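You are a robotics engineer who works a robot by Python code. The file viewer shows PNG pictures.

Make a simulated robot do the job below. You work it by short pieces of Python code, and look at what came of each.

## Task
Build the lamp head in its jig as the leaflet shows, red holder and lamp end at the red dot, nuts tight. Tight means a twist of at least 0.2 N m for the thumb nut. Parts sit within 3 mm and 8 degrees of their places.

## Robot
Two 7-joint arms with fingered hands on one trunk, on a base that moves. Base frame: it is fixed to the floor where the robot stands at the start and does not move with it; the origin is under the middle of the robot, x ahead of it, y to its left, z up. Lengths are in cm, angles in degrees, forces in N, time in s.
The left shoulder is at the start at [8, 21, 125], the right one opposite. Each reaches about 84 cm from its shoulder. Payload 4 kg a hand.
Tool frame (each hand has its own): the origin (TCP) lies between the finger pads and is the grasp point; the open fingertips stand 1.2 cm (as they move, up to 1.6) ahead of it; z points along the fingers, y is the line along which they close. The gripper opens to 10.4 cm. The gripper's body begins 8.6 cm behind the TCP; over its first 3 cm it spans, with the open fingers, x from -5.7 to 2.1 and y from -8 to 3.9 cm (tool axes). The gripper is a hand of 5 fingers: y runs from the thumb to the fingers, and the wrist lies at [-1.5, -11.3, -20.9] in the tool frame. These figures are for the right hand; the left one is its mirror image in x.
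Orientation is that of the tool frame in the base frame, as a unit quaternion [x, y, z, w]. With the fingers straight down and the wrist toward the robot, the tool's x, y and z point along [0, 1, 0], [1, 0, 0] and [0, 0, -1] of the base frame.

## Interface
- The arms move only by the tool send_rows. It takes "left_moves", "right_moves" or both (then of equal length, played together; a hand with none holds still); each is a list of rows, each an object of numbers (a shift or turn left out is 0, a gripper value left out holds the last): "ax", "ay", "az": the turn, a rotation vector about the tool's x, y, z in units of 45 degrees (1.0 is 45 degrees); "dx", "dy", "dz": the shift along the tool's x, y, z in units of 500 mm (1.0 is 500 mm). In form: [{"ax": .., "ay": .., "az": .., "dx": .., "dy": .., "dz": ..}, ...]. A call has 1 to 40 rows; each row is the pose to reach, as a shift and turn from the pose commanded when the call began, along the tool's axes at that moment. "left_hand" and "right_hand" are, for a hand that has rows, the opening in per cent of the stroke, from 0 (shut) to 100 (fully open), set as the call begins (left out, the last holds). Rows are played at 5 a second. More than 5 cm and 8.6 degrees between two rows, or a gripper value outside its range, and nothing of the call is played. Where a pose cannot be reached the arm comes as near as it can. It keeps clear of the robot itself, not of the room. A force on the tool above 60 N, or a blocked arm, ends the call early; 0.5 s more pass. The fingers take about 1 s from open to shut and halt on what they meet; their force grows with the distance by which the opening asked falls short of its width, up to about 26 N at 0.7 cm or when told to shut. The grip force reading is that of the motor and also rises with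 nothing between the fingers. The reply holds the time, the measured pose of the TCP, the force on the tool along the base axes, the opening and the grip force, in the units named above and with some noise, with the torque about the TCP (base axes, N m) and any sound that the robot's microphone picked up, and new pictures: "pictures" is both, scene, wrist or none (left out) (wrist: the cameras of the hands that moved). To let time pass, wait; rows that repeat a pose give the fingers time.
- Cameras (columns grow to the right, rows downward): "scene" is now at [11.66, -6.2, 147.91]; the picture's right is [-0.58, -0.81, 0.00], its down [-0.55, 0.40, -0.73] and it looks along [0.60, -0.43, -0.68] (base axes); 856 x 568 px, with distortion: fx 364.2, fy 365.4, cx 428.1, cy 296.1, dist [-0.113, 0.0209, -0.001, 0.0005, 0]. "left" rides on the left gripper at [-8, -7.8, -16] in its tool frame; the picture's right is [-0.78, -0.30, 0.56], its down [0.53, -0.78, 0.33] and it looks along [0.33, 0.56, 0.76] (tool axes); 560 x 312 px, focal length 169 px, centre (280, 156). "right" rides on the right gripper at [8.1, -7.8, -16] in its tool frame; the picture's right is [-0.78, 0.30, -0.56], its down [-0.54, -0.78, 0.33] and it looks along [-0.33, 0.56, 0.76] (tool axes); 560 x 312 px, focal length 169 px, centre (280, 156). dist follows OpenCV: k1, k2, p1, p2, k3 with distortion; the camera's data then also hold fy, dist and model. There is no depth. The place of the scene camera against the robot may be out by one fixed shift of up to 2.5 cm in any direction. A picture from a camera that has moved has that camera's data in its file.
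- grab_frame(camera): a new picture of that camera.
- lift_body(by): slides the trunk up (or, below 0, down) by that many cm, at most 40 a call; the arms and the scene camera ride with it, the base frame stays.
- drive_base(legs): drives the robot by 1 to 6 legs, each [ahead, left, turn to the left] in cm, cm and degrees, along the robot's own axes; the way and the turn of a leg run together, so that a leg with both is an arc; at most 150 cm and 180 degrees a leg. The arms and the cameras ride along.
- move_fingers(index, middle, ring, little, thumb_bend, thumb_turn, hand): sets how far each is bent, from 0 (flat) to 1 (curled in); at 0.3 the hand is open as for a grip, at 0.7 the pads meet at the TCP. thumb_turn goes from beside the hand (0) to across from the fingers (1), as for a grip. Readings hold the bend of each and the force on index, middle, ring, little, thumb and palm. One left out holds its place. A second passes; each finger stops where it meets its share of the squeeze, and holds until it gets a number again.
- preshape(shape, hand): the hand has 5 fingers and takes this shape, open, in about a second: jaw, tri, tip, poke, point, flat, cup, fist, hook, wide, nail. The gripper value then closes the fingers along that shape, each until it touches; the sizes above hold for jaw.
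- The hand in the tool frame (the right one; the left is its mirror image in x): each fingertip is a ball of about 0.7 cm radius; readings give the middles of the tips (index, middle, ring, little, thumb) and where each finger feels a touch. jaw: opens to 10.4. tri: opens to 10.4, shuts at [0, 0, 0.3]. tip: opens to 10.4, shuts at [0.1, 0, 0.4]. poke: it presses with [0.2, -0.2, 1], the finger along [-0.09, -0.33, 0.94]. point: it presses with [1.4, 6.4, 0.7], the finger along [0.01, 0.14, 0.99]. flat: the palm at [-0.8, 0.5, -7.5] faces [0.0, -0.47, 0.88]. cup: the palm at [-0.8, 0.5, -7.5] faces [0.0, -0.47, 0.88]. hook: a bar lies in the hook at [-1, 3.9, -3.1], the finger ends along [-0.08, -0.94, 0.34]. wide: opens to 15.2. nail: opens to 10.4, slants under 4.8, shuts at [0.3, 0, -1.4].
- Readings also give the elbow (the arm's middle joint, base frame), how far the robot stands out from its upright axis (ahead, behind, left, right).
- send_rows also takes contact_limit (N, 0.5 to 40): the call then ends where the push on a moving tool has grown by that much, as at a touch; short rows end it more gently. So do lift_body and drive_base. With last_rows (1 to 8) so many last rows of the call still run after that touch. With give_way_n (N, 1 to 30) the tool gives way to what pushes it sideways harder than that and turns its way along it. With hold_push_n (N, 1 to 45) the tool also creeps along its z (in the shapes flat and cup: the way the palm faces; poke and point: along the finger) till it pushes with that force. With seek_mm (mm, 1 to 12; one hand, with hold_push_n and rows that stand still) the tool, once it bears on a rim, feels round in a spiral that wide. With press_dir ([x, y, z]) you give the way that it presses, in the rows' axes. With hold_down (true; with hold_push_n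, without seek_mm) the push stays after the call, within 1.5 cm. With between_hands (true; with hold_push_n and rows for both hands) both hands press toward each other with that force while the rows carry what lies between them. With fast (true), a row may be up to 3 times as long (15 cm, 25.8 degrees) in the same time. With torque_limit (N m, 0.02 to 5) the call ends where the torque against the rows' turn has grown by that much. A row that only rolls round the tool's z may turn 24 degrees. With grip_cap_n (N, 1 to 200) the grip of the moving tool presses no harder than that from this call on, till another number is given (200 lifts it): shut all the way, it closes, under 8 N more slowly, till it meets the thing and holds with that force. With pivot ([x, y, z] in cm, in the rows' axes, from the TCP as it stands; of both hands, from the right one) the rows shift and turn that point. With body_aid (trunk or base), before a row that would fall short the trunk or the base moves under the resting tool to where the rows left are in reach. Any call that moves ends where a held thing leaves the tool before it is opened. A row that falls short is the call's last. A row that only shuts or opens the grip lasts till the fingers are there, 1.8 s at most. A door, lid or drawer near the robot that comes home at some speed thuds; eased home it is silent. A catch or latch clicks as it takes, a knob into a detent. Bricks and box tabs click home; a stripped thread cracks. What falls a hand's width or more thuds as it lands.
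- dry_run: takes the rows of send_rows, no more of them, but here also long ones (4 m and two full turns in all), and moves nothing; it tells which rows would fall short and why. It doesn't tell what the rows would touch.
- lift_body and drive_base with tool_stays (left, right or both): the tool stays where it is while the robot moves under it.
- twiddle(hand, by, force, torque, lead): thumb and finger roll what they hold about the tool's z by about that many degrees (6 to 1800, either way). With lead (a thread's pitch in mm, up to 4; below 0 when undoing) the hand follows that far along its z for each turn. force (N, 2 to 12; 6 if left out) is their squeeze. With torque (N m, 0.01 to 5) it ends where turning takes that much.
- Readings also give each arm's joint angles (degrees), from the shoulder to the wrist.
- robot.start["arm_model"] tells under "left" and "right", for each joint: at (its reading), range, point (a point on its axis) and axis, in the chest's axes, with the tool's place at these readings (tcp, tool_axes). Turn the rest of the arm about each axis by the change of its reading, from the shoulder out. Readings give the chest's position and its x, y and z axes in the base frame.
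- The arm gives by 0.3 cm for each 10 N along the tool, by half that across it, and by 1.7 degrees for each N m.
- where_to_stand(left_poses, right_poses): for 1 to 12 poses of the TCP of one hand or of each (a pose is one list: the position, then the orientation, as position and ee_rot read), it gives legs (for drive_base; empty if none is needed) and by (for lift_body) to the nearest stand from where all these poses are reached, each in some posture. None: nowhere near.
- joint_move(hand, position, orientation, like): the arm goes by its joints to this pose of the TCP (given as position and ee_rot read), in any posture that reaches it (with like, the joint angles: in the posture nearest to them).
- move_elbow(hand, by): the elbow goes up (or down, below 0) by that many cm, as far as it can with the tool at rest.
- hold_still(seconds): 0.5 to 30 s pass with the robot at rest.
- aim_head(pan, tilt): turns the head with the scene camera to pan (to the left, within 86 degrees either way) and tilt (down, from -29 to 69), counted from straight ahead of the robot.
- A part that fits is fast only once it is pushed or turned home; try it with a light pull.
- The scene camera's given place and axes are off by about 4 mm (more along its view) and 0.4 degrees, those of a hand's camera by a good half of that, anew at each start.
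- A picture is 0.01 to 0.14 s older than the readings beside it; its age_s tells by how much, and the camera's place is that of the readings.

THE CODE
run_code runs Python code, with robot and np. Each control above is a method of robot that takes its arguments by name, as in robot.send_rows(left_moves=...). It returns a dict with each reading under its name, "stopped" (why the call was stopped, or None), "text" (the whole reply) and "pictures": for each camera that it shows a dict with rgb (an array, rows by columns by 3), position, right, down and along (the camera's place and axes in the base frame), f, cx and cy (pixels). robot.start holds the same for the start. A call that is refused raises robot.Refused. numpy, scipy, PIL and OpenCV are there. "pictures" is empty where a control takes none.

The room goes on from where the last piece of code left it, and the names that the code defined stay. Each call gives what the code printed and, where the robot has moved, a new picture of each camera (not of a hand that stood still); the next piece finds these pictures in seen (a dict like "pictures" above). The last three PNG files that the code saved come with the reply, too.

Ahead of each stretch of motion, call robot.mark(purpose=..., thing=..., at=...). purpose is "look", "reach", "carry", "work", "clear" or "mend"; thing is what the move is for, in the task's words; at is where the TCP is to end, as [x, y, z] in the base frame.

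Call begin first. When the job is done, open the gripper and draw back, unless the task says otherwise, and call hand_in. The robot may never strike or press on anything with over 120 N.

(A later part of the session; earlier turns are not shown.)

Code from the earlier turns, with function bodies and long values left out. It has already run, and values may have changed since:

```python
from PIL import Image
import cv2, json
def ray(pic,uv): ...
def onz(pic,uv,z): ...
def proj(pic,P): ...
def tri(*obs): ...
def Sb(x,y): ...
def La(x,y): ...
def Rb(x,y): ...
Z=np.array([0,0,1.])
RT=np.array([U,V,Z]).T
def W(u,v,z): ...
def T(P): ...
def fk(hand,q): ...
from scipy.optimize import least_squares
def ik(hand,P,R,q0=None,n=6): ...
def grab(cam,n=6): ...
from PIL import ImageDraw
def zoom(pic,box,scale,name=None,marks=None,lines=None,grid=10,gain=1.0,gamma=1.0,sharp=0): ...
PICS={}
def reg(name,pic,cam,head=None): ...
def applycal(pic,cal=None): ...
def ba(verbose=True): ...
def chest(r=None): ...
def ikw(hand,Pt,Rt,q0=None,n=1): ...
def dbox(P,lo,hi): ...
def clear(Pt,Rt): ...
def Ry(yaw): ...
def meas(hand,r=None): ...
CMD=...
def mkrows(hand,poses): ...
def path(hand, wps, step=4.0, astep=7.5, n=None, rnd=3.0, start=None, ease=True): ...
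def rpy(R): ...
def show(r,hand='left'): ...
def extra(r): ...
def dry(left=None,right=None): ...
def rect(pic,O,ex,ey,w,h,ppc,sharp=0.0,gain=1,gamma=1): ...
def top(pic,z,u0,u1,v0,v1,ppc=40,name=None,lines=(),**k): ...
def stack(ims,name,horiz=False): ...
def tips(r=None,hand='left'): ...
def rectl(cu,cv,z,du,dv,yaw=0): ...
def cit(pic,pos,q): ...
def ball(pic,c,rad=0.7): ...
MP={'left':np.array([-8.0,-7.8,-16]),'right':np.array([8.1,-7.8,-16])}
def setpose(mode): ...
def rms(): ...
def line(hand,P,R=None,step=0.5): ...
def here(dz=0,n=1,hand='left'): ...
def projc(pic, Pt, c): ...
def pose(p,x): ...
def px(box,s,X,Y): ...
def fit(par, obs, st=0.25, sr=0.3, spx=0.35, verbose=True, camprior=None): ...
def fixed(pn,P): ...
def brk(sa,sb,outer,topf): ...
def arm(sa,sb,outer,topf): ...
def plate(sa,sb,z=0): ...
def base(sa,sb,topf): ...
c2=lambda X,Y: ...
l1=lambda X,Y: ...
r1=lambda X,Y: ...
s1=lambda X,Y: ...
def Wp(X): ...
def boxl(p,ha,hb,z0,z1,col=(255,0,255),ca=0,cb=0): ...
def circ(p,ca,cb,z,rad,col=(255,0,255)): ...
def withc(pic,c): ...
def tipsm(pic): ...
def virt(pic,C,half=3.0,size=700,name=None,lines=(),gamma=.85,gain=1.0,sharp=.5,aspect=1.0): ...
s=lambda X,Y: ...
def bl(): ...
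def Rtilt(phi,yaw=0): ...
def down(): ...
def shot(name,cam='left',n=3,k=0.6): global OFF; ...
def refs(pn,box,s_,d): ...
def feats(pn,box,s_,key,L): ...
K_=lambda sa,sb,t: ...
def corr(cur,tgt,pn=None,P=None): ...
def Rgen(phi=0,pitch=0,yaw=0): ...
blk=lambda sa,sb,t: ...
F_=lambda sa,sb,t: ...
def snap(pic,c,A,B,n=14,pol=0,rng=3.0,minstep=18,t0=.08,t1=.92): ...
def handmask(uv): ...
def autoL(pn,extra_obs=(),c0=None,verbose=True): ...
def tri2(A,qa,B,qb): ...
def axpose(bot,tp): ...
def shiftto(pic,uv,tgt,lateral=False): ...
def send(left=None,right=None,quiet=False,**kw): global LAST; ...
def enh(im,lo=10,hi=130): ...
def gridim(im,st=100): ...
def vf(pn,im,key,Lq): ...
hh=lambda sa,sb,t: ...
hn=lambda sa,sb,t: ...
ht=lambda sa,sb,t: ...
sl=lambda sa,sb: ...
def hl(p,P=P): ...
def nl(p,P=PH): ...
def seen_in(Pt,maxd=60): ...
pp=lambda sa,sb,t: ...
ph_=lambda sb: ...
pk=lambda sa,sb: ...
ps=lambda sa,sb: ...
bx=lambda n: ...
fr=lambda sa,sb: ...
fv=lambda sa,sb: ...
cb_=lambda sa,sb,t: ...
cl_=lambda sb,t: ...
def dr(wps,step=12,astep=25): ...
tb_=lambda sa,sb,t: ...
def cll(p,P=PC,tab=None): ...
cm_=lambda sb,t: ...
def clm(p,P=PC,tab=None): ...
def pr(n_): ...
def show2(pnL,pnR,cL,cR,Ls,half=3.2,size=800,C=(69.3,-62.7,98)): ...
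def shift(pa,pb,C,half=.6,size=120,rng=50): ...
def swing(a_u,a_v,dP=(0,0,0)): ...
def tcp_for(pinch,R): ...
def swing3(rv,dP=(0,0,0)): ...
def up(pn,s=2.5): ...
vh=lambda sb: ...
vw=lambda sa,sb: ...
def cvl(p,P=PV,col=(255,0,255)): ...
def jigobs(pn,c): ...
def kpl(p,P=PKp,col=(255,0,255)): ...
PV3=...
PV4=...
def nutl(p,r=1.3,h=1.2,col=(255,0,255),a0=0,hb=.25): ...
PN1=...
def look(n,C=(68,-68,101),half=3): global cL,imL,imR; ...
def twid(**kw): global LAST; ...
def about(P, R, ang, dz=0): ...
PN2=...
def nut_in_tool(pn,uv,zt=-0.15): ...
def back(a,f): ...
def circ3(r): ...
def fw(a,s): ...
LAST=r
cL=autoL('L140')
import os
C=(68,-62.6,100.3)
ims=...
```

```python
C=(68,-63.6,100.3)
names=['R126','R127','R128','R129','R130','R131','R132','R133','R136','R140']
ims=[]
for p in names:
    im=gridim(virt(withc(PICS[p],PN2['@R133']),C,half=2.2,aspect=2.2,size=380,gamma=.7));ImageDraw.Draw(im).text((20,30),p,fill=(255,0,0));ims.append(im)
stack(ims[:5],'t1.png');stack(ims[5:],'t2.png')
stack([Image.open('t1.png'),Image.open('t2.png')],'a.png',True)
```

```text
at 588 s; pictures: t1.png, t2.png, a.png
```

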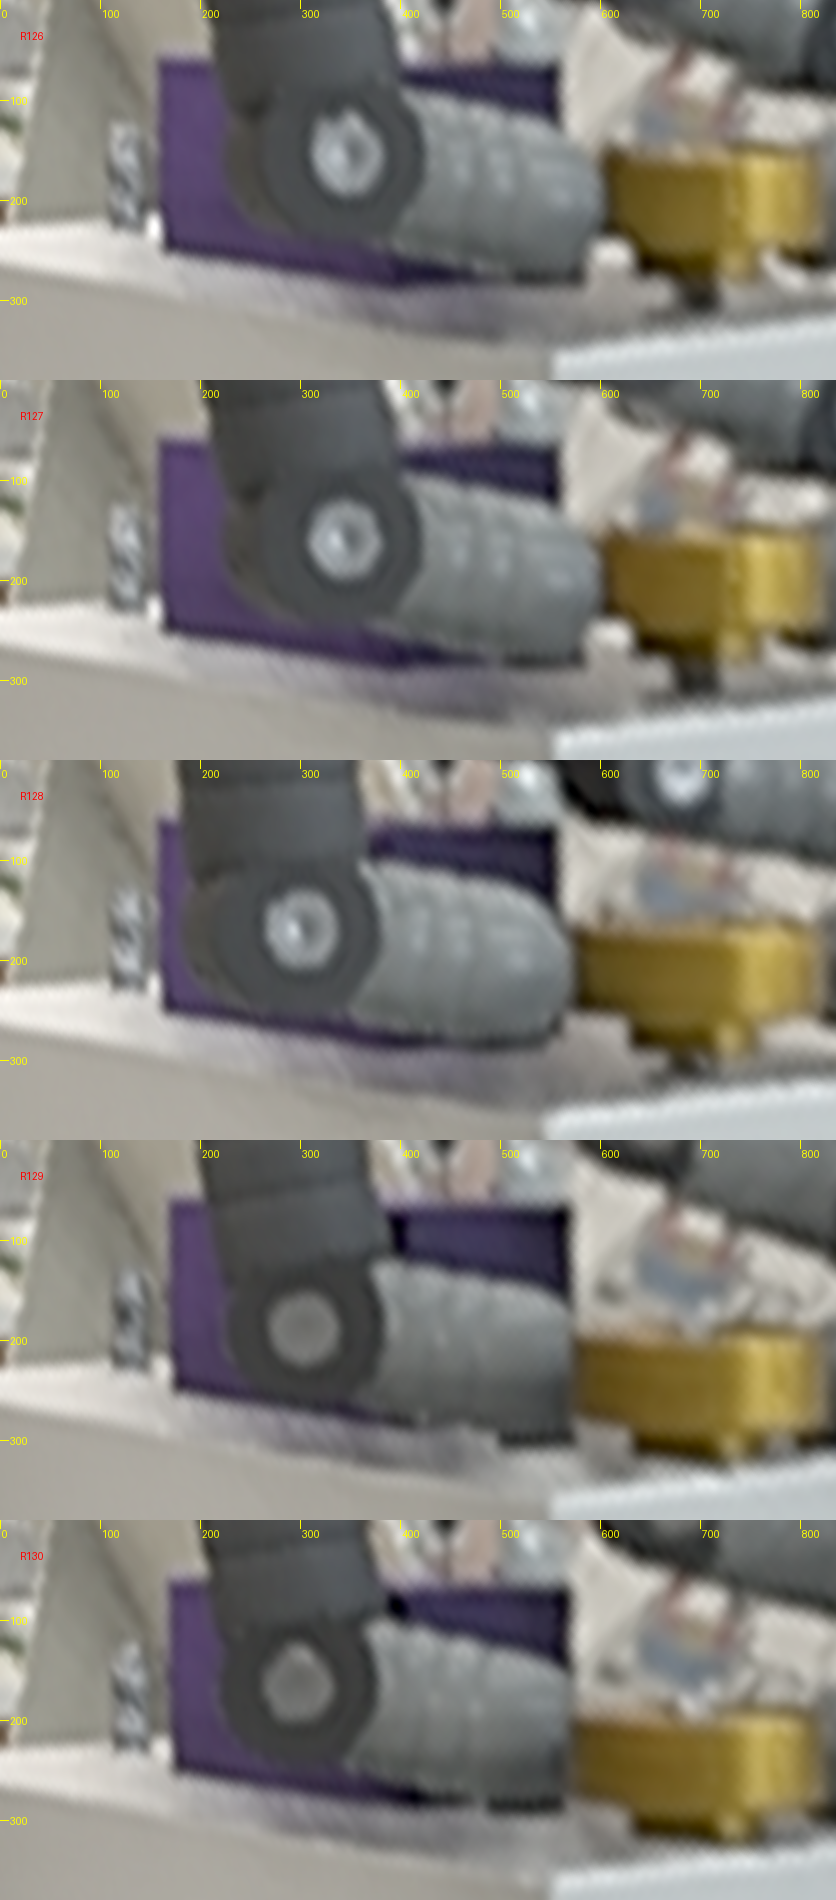

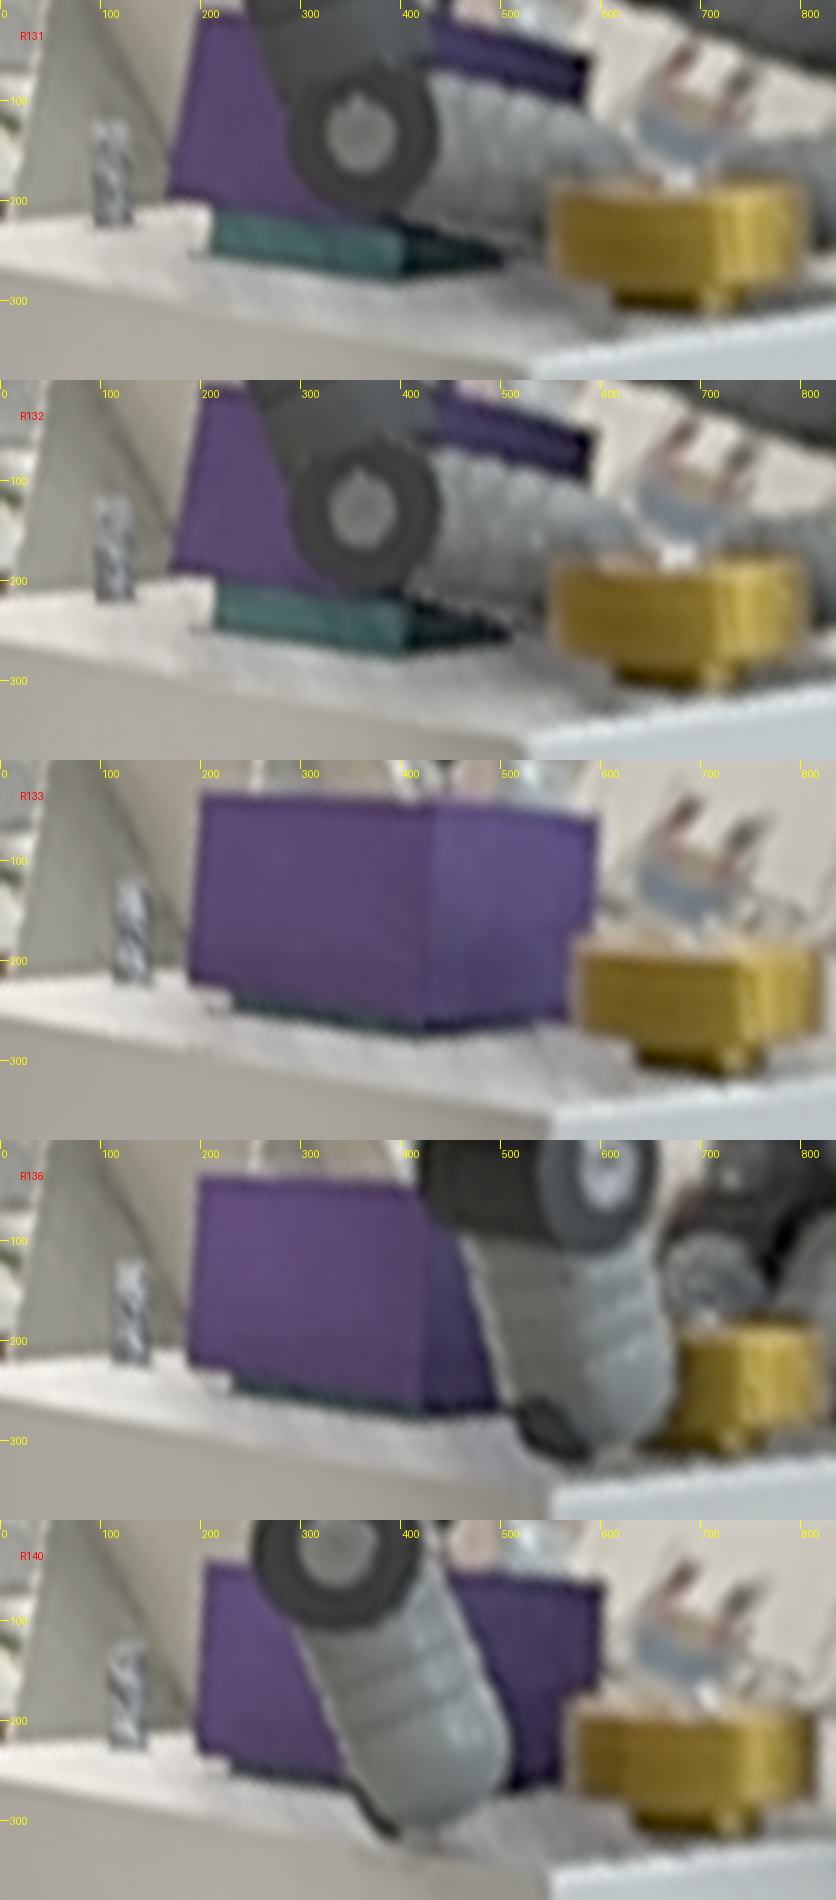

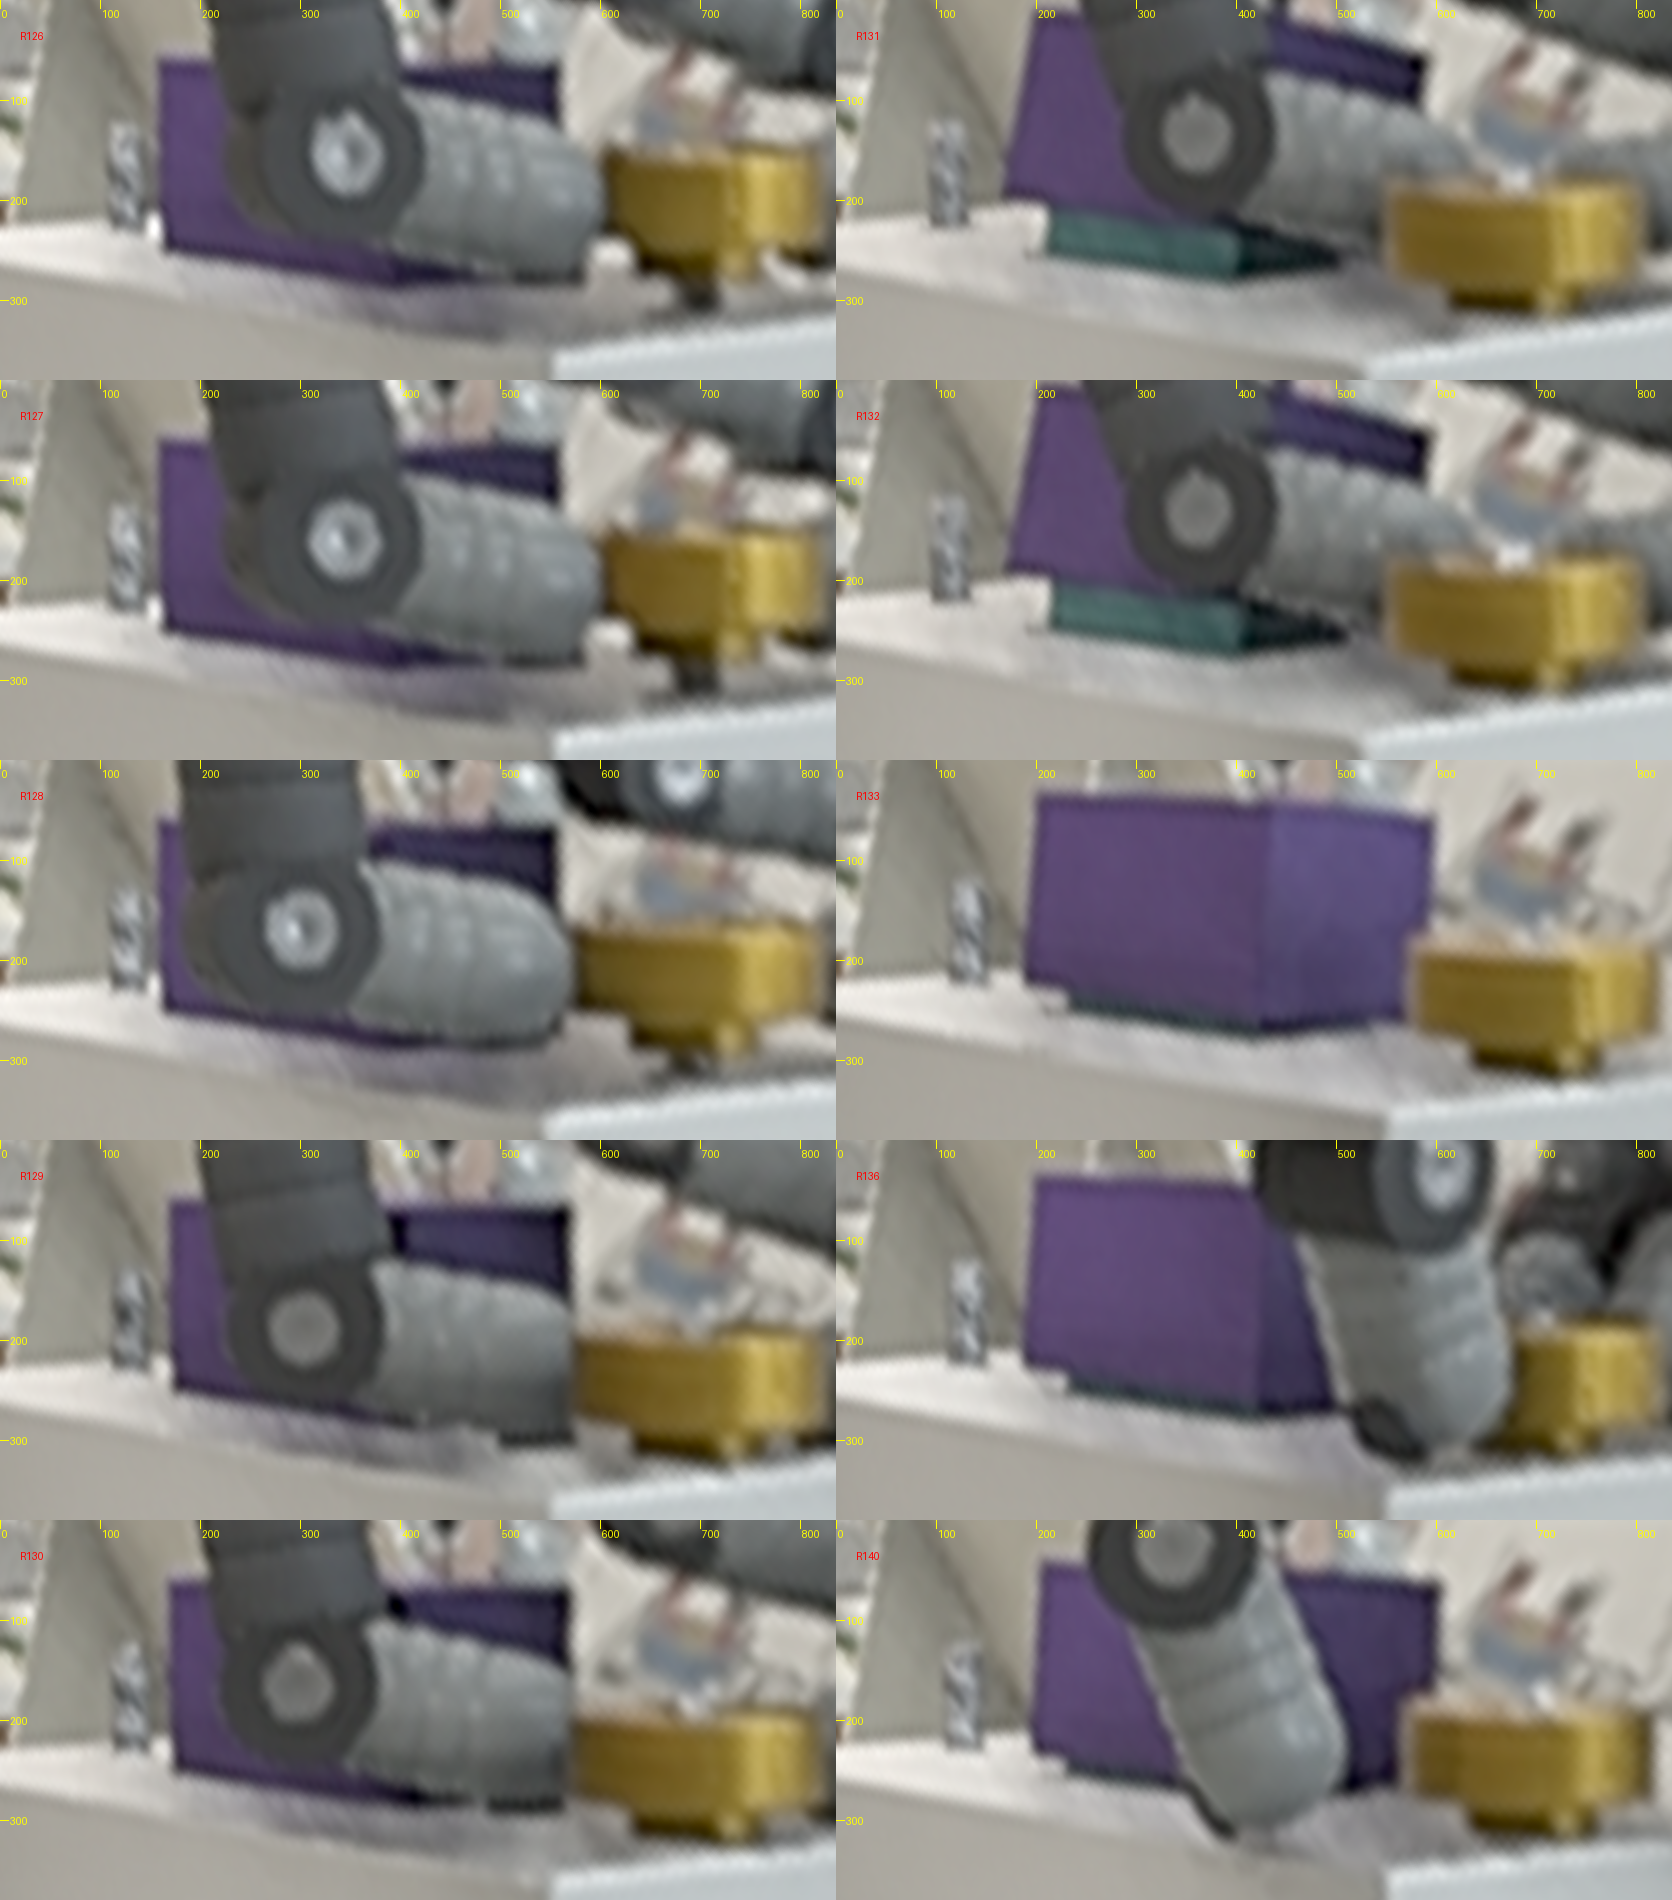

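```python
def nutfit(pn,c,C0,zt=100.58,show=True):
    # top-face centre of the brass nut from its yellow silhouette (top disc + side), in the left camera
    pic=withc(PICS[pn],c);from scipy.optimize import minimize
    im=virt(pic,C0,half=2.4,size=480,gamma=1,sharp=0);A=np.array(im).astype(float)
    yel=(A[...,0]-A[...,2])/(A.sum(2)+30)
    thr=0.5*np.percentile(yel[yel>0.08],60);m=(yel>thr).astype(np.uint8)
    cs,_=cv2.findContours(m,cv2.RETR_EXTERNAL,cv2.CHAIN_APPROX_NONE);cn=max(cs,key=cv2.contourArea)[:,0,:].astype(float)
    o=np.array(pic['position']);Cw=W(*C0);d=Cw-o;dist=np.linalg.norm(d);d/=dist;ex=np.cross(d,Z);ex/=np.linalg.norm(ex);ey=np.cross(d,ex)
    def f(Q):
        q=np.atleast_2d(Q)-o;q=q*(dist/(q@d))[:,None];return np.c_[(q@ex+2.4)*100,(q@ey+2.4)*100]
    def hull(x):
        pts=np.array([W(x[0]+x[2]*np.cos(t),x[1]+x[2]*np.sin(t),z) for t in np.radians(np.arange(0,360,10)) for z in(zt,zt-1.0)])
        return cv2.convexHull(f(pts).astype(np.float32))
    def res(x):
        h=hull(x);return np.r_[[cv2.pointPolygonTest(h,(float(a),float(b)),True)/3 for a,b in cn[::6]],(x[2]-1.28)/0.01]
    r=least_squares(res,[C0[0],C0[1],1.28],loss='cauchy',diff_step=None,x_scale=.1,jac=lambda x:np.array([(res(x+e)-res(x-e))/.02 for e in np.eye(3)*.01]).T)
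    dr=ImageDraw.Draw(im);h=hull(r.x)[:,0,:];dr.line([tuple(p) for p in np.r_[h,h[:1]]],fill=(255,0,255))
    N=np.array([r.x[0],r.x[1],zt]);P=PICS[pn]['tcpm']+c[:3];Rt=RT.T@PICS[pn]['Rt']
    print(pn,'nut',N.round(2),'r',round(r.x[2],2),'in tool',(Rt.T@(N-P)).round(2))
    return N,Rt.T@(N-P),im
ims=[]
for p in('L134','L135','L136','L137','L139','L140'):
    try:
        c=autoL(p,verbose=False);N,nt,im=nutfit(p,c,(68,-68.25,100.3));ims.append(im);print('   tips',PICS[p]['tips'][[0,1,4]].round(2).tolist(), 'cmd',PICS[p]['cmd'].round(2),'tcp',(PICS[p]['tcpm']+c[:3]).round(2), rpy(RT.T@PICS[p]['Rt']))
    except Exception as e: print(p,e)
stack(ims[:3],'t1.png',True);stack(ims[3:],'t2.png',True);stack([Image.open('t1.png'),Image.open('t2.png')],'a.png');os.remove('t1.png');os.remove('t2.png')
print(LAST['text'])
```

```text
L134 nut [ 68.07 -68.07 100.58] r 1.17 in tool [ 0.17 -0.    1.33]
   tips [[-0.95, 2.63, 0.4], [0.96, 2.62, 0.33], [-0.04, -2.81, 0.29]] cmd [ 68.26 -68.14 101.75] tcp [ 68.12 -68.23 101.91] [-0.39 -0.09 14.49]
L135 nut [ 68.08 -68.12 100.58] r 1.17 in tool [ 0.29 -0.17  0.16]
   tips [[-0.95, 2.4, 0.46], [0.9, 1.3, 0.44], [0.02, -2.51, 0.31]] cmd [ 68.31 -68.24 100.42] tcp [ 68.31 -68.36 100.75] [-0.41 -0.13 14.49]
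L136 nut [ 68.04 -68.06 100.58] r 1.2 in tool [ 0.29 -0.    0.25]
   tips [[-0.79, 1.49, 0.3], [0.89, 1.21, 0.45], [0.0, -1.76, 0.3]] cmd [ 68.31 -68.24 100.66] tcp [ 68.11 -68.33 100.83] [-0.27 -0.09 14.33]
L137 nut [ 68.15 -68.15 100.58] r 1.18 in tool [0.15 0.01 0.2 ]
   tips [[-0.88, 1.57, 0.36], [1.02, 0.83, 0.41], [-0.2, -1.86, 0.14]] cmd [ 68.37 -68.29 100.66] tcp [ 68.11 -68.29 100.78] [ -0.3    0.04 -12.26]
L139 nut [ 68.19 -68.09 100.58] r 1.15 in tool [1.03 0.1  0.29]
   tips [[-0.88, 2.7, 0.39], [0.9, 2.64, 0.4], [0.08, -2.8, 0.32]] cmd [ 68.18 -68.36 100.66] tcp [ 67.6  -68.94 100.87] [ -0.19  -0.38 -28.78]
L140 nut [ 68.19 -68.09 100.58] r 1.15 in tool [1.03 0.11 0.29]
   tips [[-0.88, 2.7, 0.39], [0.9, 2.64, 0.4], [0.08, -2.8, 0.32]] cmd [ 68.18 -68.36 100.66] tcp [ 67.6  -68.94 100.87] [ -0.19  -0.38 -28.78]
t: 587.6
left_position: [40.48, -87.77, 100.67]
left_ee_rot: [0.935, 0.354, 0.0, 0.004]
left_ft_force: [0.7, 0.5, -0.2]
left_mean force: [0.19, -0.5, -0.09]
left_ft_torque: [0.03, 0.04, 0.03]
left_grip_width: 3.99
left_grip_force: 0.0
left_shape: tri
left_bend: [0.55, 0.55, 0.95, 0.96, 0.55, 1.0]
left_finger forces: [0.0, 0.1, 0.0, 0.0, 0.0, 0.0]
left_fingertips: [[-0.88, 2.7, 0.39], [0.9, 2.64, 0.4], [2.52, -0.7, -5.53], [3.61, -0.85, -6.24], [0.08, -2.8, 0.32]]
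left_joint angles: [-54.1, 57.7, -5.6, 55.8, -13.2, -80.3, 28.7]
left_elbow: [29.24, -51.51, 108.06]
right_position: [36.51, -104.27, 103.22]
right_ee_rot: [0.523, 0.689, 0.305, 0.399]
right_ft_force: [-0.2, 0.5, 0.0]
right_mean force: [0.12, 0.08, -0.13]
right_ft_torque: [0.01, -0.02, 0.0]
right_grip_width: 10.35
right_grip_force: 0.1
right_shape: jaw
right_bend: [0.3, 0.3, 0.3, 0.3, 0.3, 0.97]
right_finger forces: [0.0, 0.0, 0.0, 0.1, 0.1, 0.0]
right_fingertips: [[0.58, 5.71, 0.29], [-1.15, 5.9, 0.4], [-2.77, 5.9, -0.04], [-4.29, 5.7, -1.94], [-0.01, -5.92, 0.22]]
right_joint angles: [77.3, 28.7, -22.7, 71.5, 106.4, -84.7, -95.9]
right_elbow: [5.41, -80.12, 98.32]
left joints allow a turn about the tool's z of: [90.0, -50.0]
trunk travel left (down, up): [-63.2, 20.8]
robot x, y, heading: [7.88, -45.44, -20.5]
stands out: [52.1, 27.0, 29.7, 62.9]
chest position: [7.78, -45.38, 125.7]
chest axes: [[0.9378, -0.3471, -0.002], [0.3471, 0.9378, 0.0022], [0.0011, -0.0027, 1.0]]
head pan, tilt: [-35.6, 42.7]
at 588 s; pictures: a.png
```

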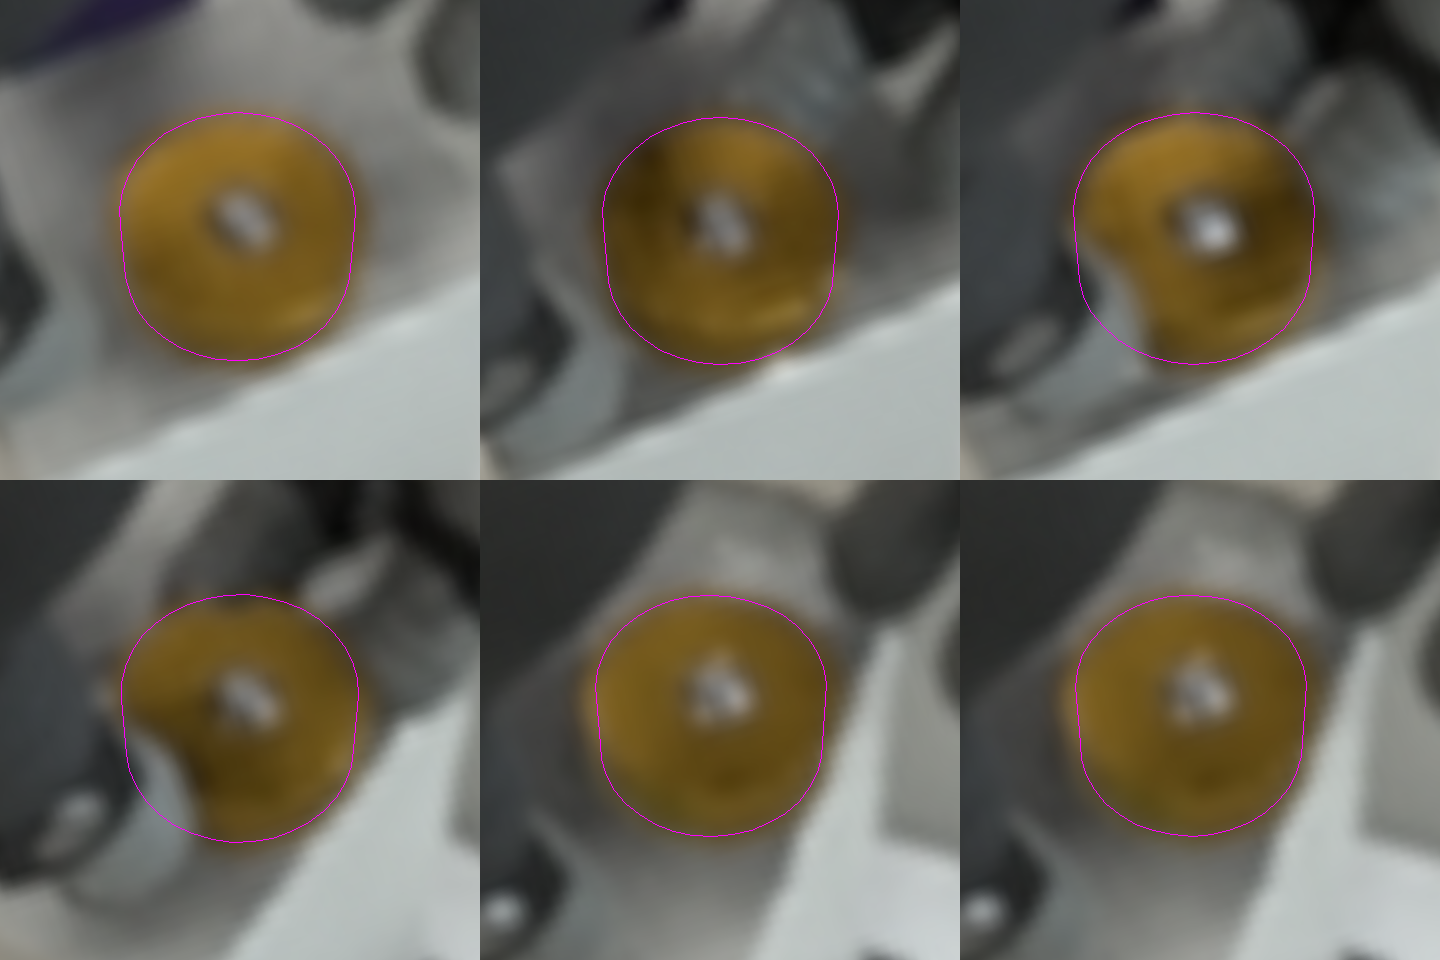

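```python
rd=lambda p:(T(PICS[p]['tcp'])+T(PICS[p]['given']-PICS[p]['Rt']@MP['left']))/2
for p in('L135','L136','L137','L140'): print(p,rd(p).round(2),PICS[p]['cmd'].round(2))
P=rd('L140');P[2]=100.66;CMD['left']=(P,CMD['left'][1]);OFF=np.array([0,0,.07]);print(rpy(CMD['left'][1]))
xt=Ry(15)[:,0];yt=Ry(15)[:,1]
tg=rd('L136')-0.32*xt-0.05*yt;tg[2]=100.66;print('target',tg)
robot.mark(purpose='mend',thing='thumb nut',at=[float(x) for x in W(*tg)])
r=send(left=path('left',[(tg,Ry(15))],step=1,astep=8))
look(141);N,nt,im=nutfit('L141',cL,(68,-68.25,100.3));print(rd('L141'))
```

```text
L135 [ 68.28 -68.42 100.67] [ 68.31 -68.24 100.42]
L136 [ 68.1  -68.47 100.75] [ 68.31 -68.24 100.66]
L137 [ 68.22 -68.41 100.74] [ 68.37 -68.29 100.66]
L140 [ 67.7  -68.96 100.73] [ 68.18 -68.36 100.66]
[  0.   0. -28.]
target [ 68.14 -68.79 100.66]
left t 589.4 stop: None | P [ 68.4  -68.36 100.65] rot [-0.35  0.1  14.35] dCmd [ 0.26  0.43 -0.01] F [ 0.07 -0.19 -0.6 ] Tq [-0.01 -0.01  0.04] w 3.99 gf 0.0 ff [0.1, 0.1, 0.0, 0.0, 0.0, 0.0]
   > left joints allow a turn about the tool's z of: [130.0, -10.0]
L141 cmd [ 68.14 -68.79 100.66] reading-cmd [ 0.26  0.43 -0.01] cam-cmd [0.26 0.33 0.08] OFF [0.26 0.38 0.03]
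L141 corr [ 0.02  0.16  0.12  0.12 -0.09  0.15] [(5, 0.11, 0.11), (14, -0.01, 0.01), (5, -0.07, 0.22)]
L141 nut [ 68.17 -68.04 100.58] r 1.17 in tool [ 0.27 -0.19  0.23]
[ 68.4  -68.41 100.69]
at 589 s; pictures: scene, left, a.png
```

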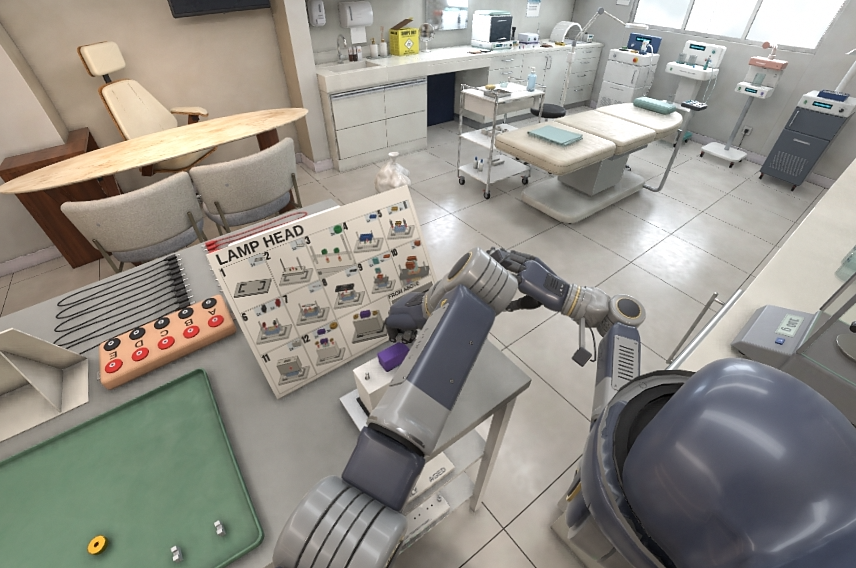

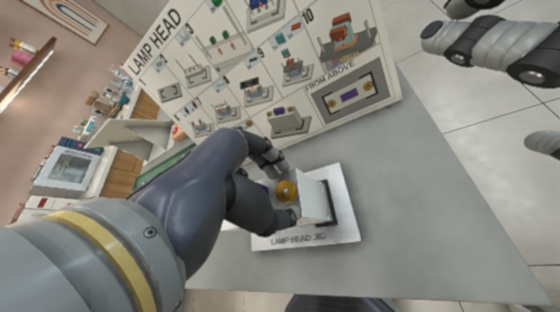

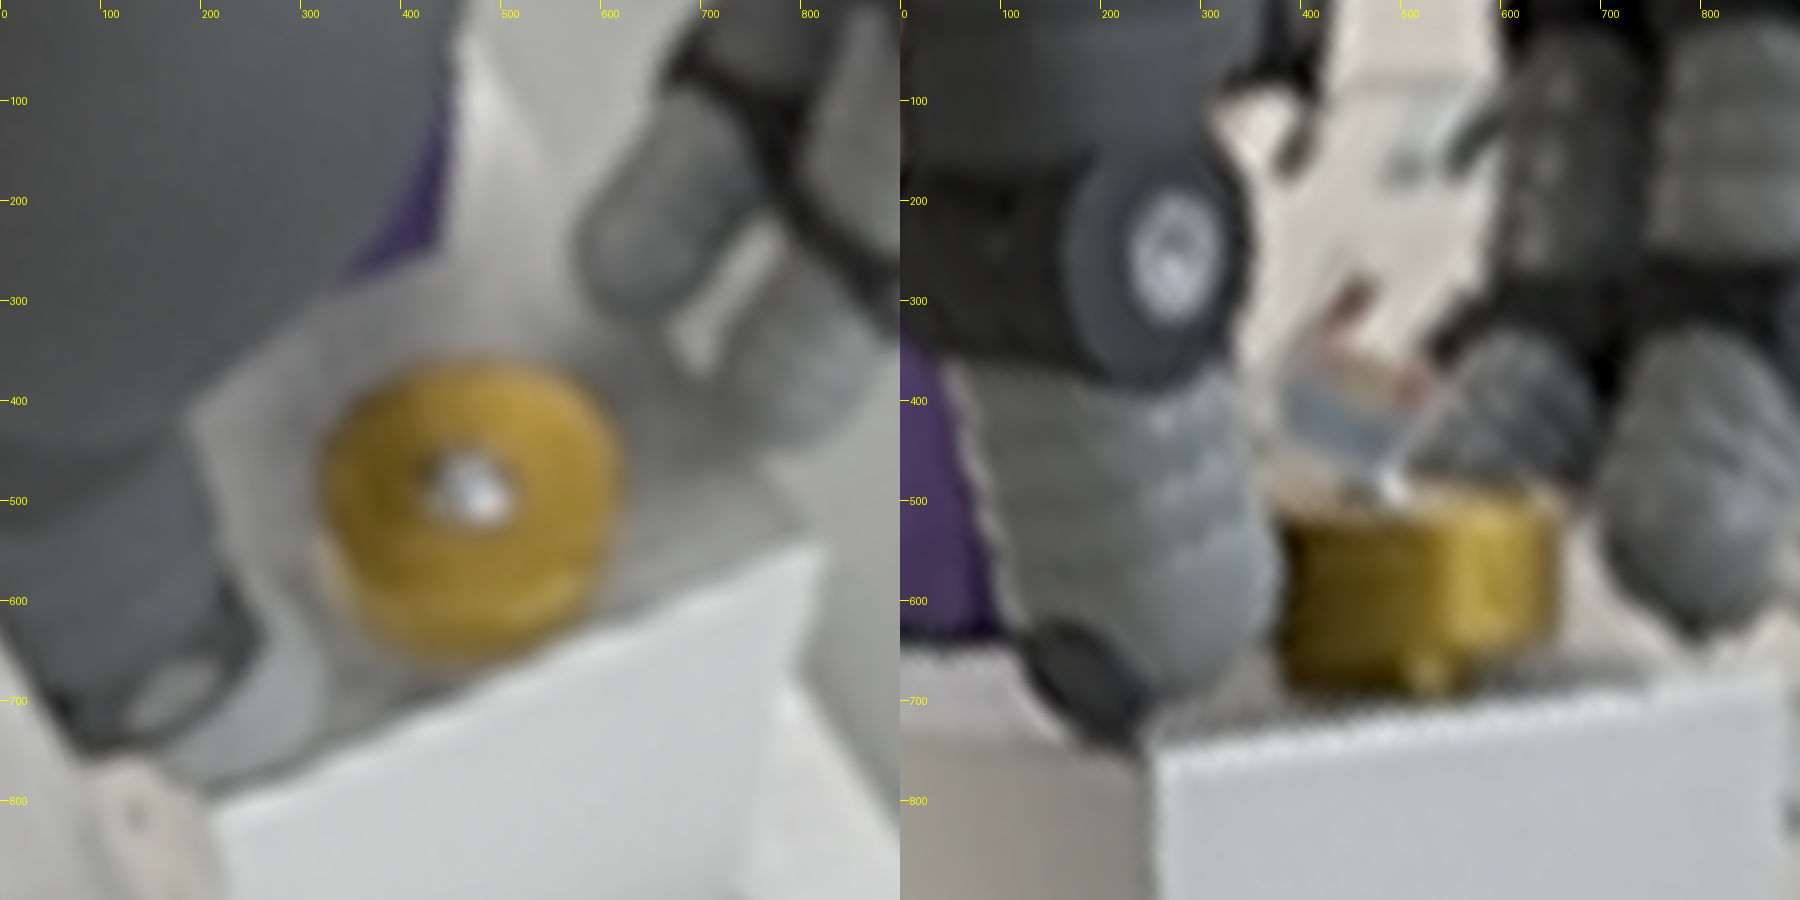

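```python
def wrench(n=12,c=None):
    F=[];Q=[]
    for i in range(n):
        r=robot.grab_frame(camera='left')
        if 'left_ft_force' not in r: print(r.keys());break
        F.append(r['left_ft_force']);Q.append(r['left_ft_torque'])
    F=np.array(F);Q=np.array(Q);Rm=meas('left',r)[1];Ft=Rm.T@RT.T@F.mean(0);Qt=Rm.T@RT.T@Q.mean(0)
    c=np.zeros(2) if c is None else c
    qn=Qt[2]-(c[0]*Ft[1]-c[1]*Ft[0])/100
    print('t',r['t'],'F tool',Ft.round(1),'Tq tool',Qt.round(3),'sd',Q.std(0).round(3),'about nut',round(qn,3));return Ft,qn
wrench(16)
tg=CMD['left'][0]-0.33*xt-0.17*yt
robot.mark(purpose='mend',thing='thumb nut',at=[float(x) for x in W(*tg)])
r=send(left=[(tg,Ry(15))]*6,left_hand=0,grip_cap_n=22)
c=circ3(r);wrench(16,c)
look(142);nutfit('L142',cL,(68,-68.25,100.3));print(rd('L142'))
```

```text
dict_keys(['stopped', 'text', 'taken', 'pictures'])
Traceback (most recent call last):
  File "code263", line 11, in <module>
    wrench(16)
    ~~~~~~^^^^
  File "code263", line 7, in wrench
    F=np.array(F);Q=np.array(Q);Rm=meas('left',r)[1];Ft=Rm.T@RT.T@F.mean(0);Qt=Rm.T@RT.T@Q.mean(0)
                                   ~~~~^^^^^^^^^^
  File "code15", line 13, in meas
    return T(r[hand+'_position']),RT.T@Rot.from_quat(r[hand+'_ee_rot']).as_matrix()
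             ~^^^^^^^^^^^^^^^^^^
KeyError: 'left_position'
at 589 s; pictures: none, as the robot has not moved
```

```python
r=robot.dry_run(left_moves=[dict(dz=0.0)]);print(r.keys(),r['text'])
r=robot.grab_frame(camera='left');print(r['text'],r['taken'])
print([a for a in dir(robot) if not a.startswith('_')])
```

```text
dict_keys(['stopped', 'text', 'every row is in reach', 'left fingertips at the last pose, as now bent (base frame)', 'pictures']) every row is in reach
left fingertips at the last pose, as now bent (base frame): [[43.9, -88.6, 100.4], [44.2, -86.8, 100.4], [40.9, -84.8, 106.3], [40.9, -83.7, 107.0], [38.6, -87.2, 100.5]]
taken 
['Refused', 'start']
at 589 s; pictures: scene
```

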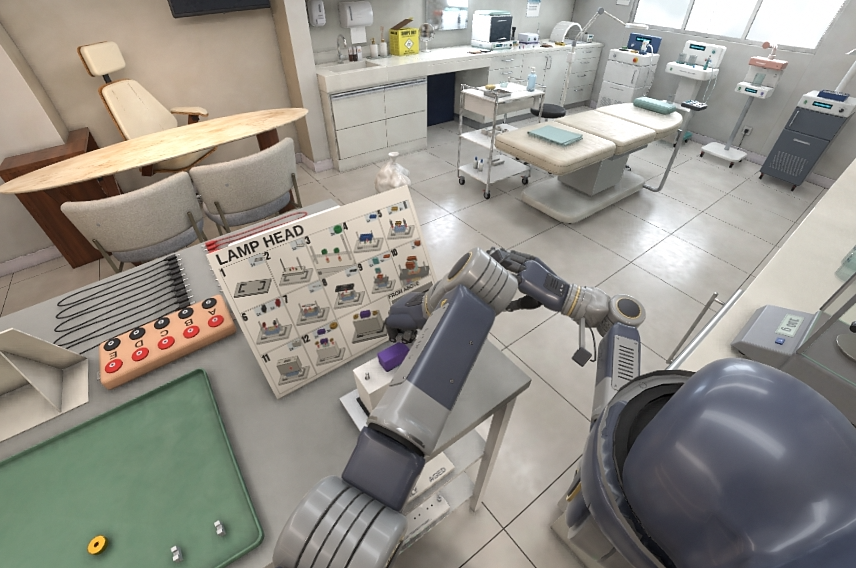

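```python
def wr(r,c=None):
    Rm=meas('left',r)[1];Ft=Rm.T@RT.T@np.array(r.get('left_mean force',r['left_ft_force']));Qt=Rm.T@RT.T@np.array(r['left_ft_torque'])
    c=np.zeros(2) if c is None else c
    qn=Qt[2]-(c[0]*Ft[1]-c[1]*Ft[0])/100
    print('t',r['t'],'F tool',Ft.round(1),'Tq tool',Qt.round(3),'about nut',round(qn,3));return Ft,qn
tg=CMD['left'][0]-0.33*xt-0.17*yt
robot.mark(purpose='mend',thing='thumb nut',at=[float(x) for x in W(*tg)])
r=send(left=[(tg,Ry(15))]*6,left_hand=0,grip_cap_n=22)
c=circ3(r);wr(r,c)
look(142);nutfit('L142',cL,(68,-68.25,100.3));print(rd('L142'))
```

```text
left t 591.1 stop: None | P [ 68.17 -68.92 100.67] rot [-0.35  0.1  14.02] dCmd [0.12 0.23 0.01] F [ 0.1  -3.26  0.2 ] Tq [-0.01 -0.    0.  ] w 1.75 gf 22.3 ff [7.7, 12.6, 0.0, 0.0, 18.5, 0.1]
   > left_mean force: [-0.48, -1.0, 0.37]
   > left_touch: [[-0.4, 0.88, 0.17], [0.73, 1.35, 0.27], -, -, [-0.05, -1.01, 0.2]]
   > right_mean force: [0.02, -0.01, 0.07]
   > left joints allow a turn about the tool's z of: [130.0, -10.0]
tips [[-0.8, 1.08], [1.0, 1.55], [-0.33, -1.35]] centre [0.43 0.06] r 1.6 F tool [-1.  -0.4 -0.4]
t 591.1 F tool [-1.  -0.4 -0.4] Tq tool [-0.   -0.01  0.  ] about nut 0.001
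L142 cmd [ 68.06 -69.15 100.66] reading-cmd [0.12 0.23 0.01] cam-cmd [0.18 0.02 0.05] OFF [0.15 0.13 0.03]
L142 corr [ 0.04  0.13  0.07  0.1  -0.08  0.16] [(5, 0.02, 0.12), (14, 0.01, 0.01), (5, 0.06, 0.06)]
L142 nut [ 68.3  -67.98 100.58] r 1.16 in tool [0.88 0.27 0.17]
[ 68.21 -69.03 100.69]
at 591 s; pictures: scene, left, a.png
```

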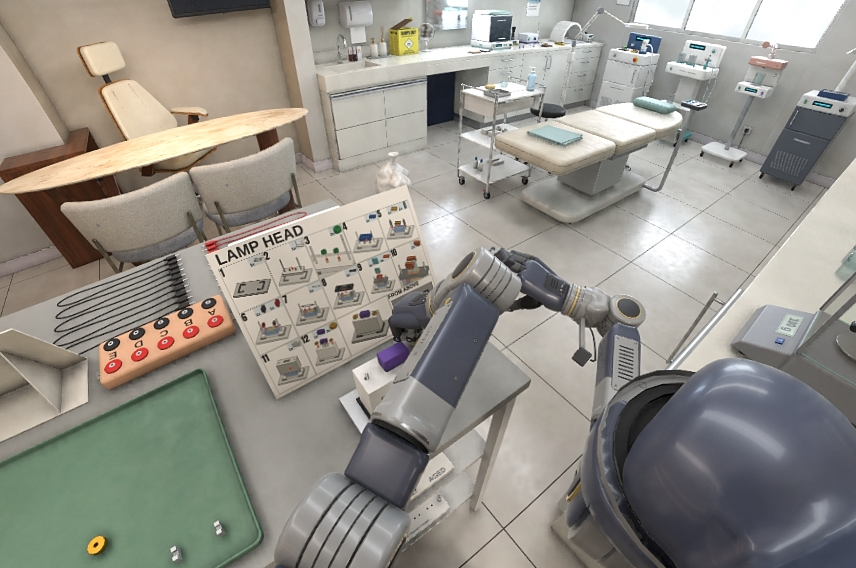

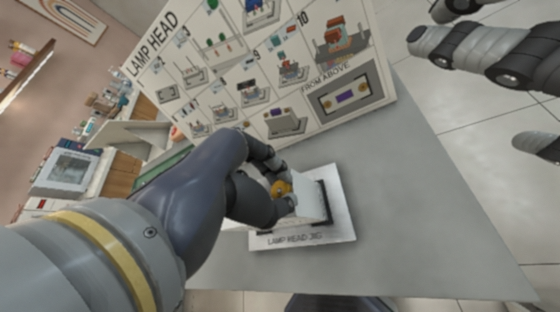

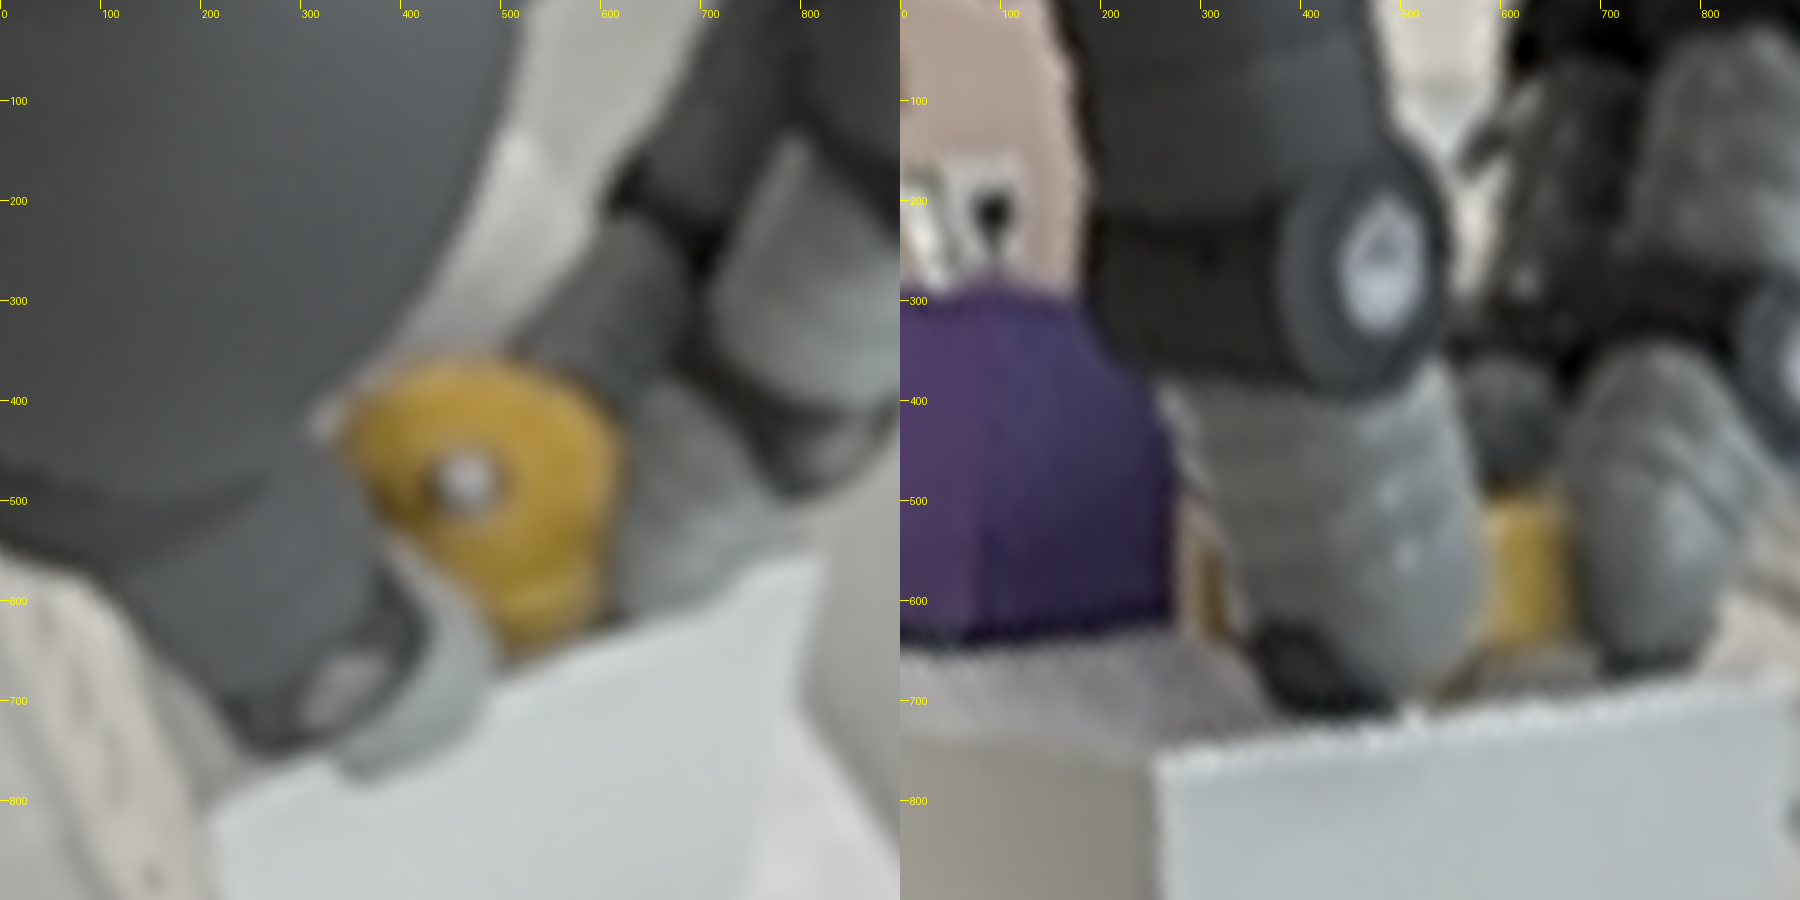

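```python
tg=CMD['left'][0]+0.30*xt+0.05*yt
robot.mark(purpose='mend',thing='thumb nut',at=[float(x) for x in W(*tg)])
P0=CMD['left'][0]
r=send(left=[(P0,Ry(15)),((P0+tg)/2,Ry(15)),(tg,Ry(15)),(tg,Ry(15)),(tg,Ry(15))],left_hand=0,grip_cap_n=3)
c=circ3(r);wr(r,c)
look(143);nutfit('L143',cL,(68,-68.25,100.3));print(rd('L143'))
```

```text
left t 592.6 stop: None | P [ 68.29 -68.88 100.71] rot [-0.6   0.14 14.11] dCmd [ 0.26 -0.03  0.05] F [ 0.76 -7.16  0.8 ] Tq [-0.03 -0.    0.09] w 1.63 gf 2.5 ff [2.2, 2.2, 0.1, 0.0, 7.5, 0.0]
   > left_mean force: [-1.66, -6.5, 0.73]
   > left_touch: [[-0.43, 0.99, 0.44], [0.61, 1.15, 0.42], -, -, [-0.02, -1.22, 0.28]]
   > right_mean force: [0.07, -0.15, 0.05]
   > left joints allow a turn about the tool's z of: [130.0, -10.0]
tips [[-0.91, 1.16], [0.96, 1.67], [-0.31, -1.76]] centre [ 0.43 -0.09] r 1.83 F tool [-6.6 -1.  -0.7]
t 592.6 F tool [-6.6 -1.  -0.7] Tq tool [ 0.01 -0.03 -0.09] about nut -0.08
L143 cmd [ 68.03 -68.85 100.66] reading-cmd [ 0.26 -0.03  0.05] cam-cmd [0.27 0.04 0.09] OFF [0.26 0.   0.07]
L143 corr [ 0.01  0.1   0.12  0.09 -0.08  0.28] [(5, 0.07, 0.17), (14, 0.0, 0.05), (5, 0.02, 0.03)]
L143 nut [ 68.26 -67.92 100.58] r 1.19 in tool [0.81 0.16 0.27]
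[ 68.29 -68.85 100.73]
at 593 s; pictures: scene, a.png
```

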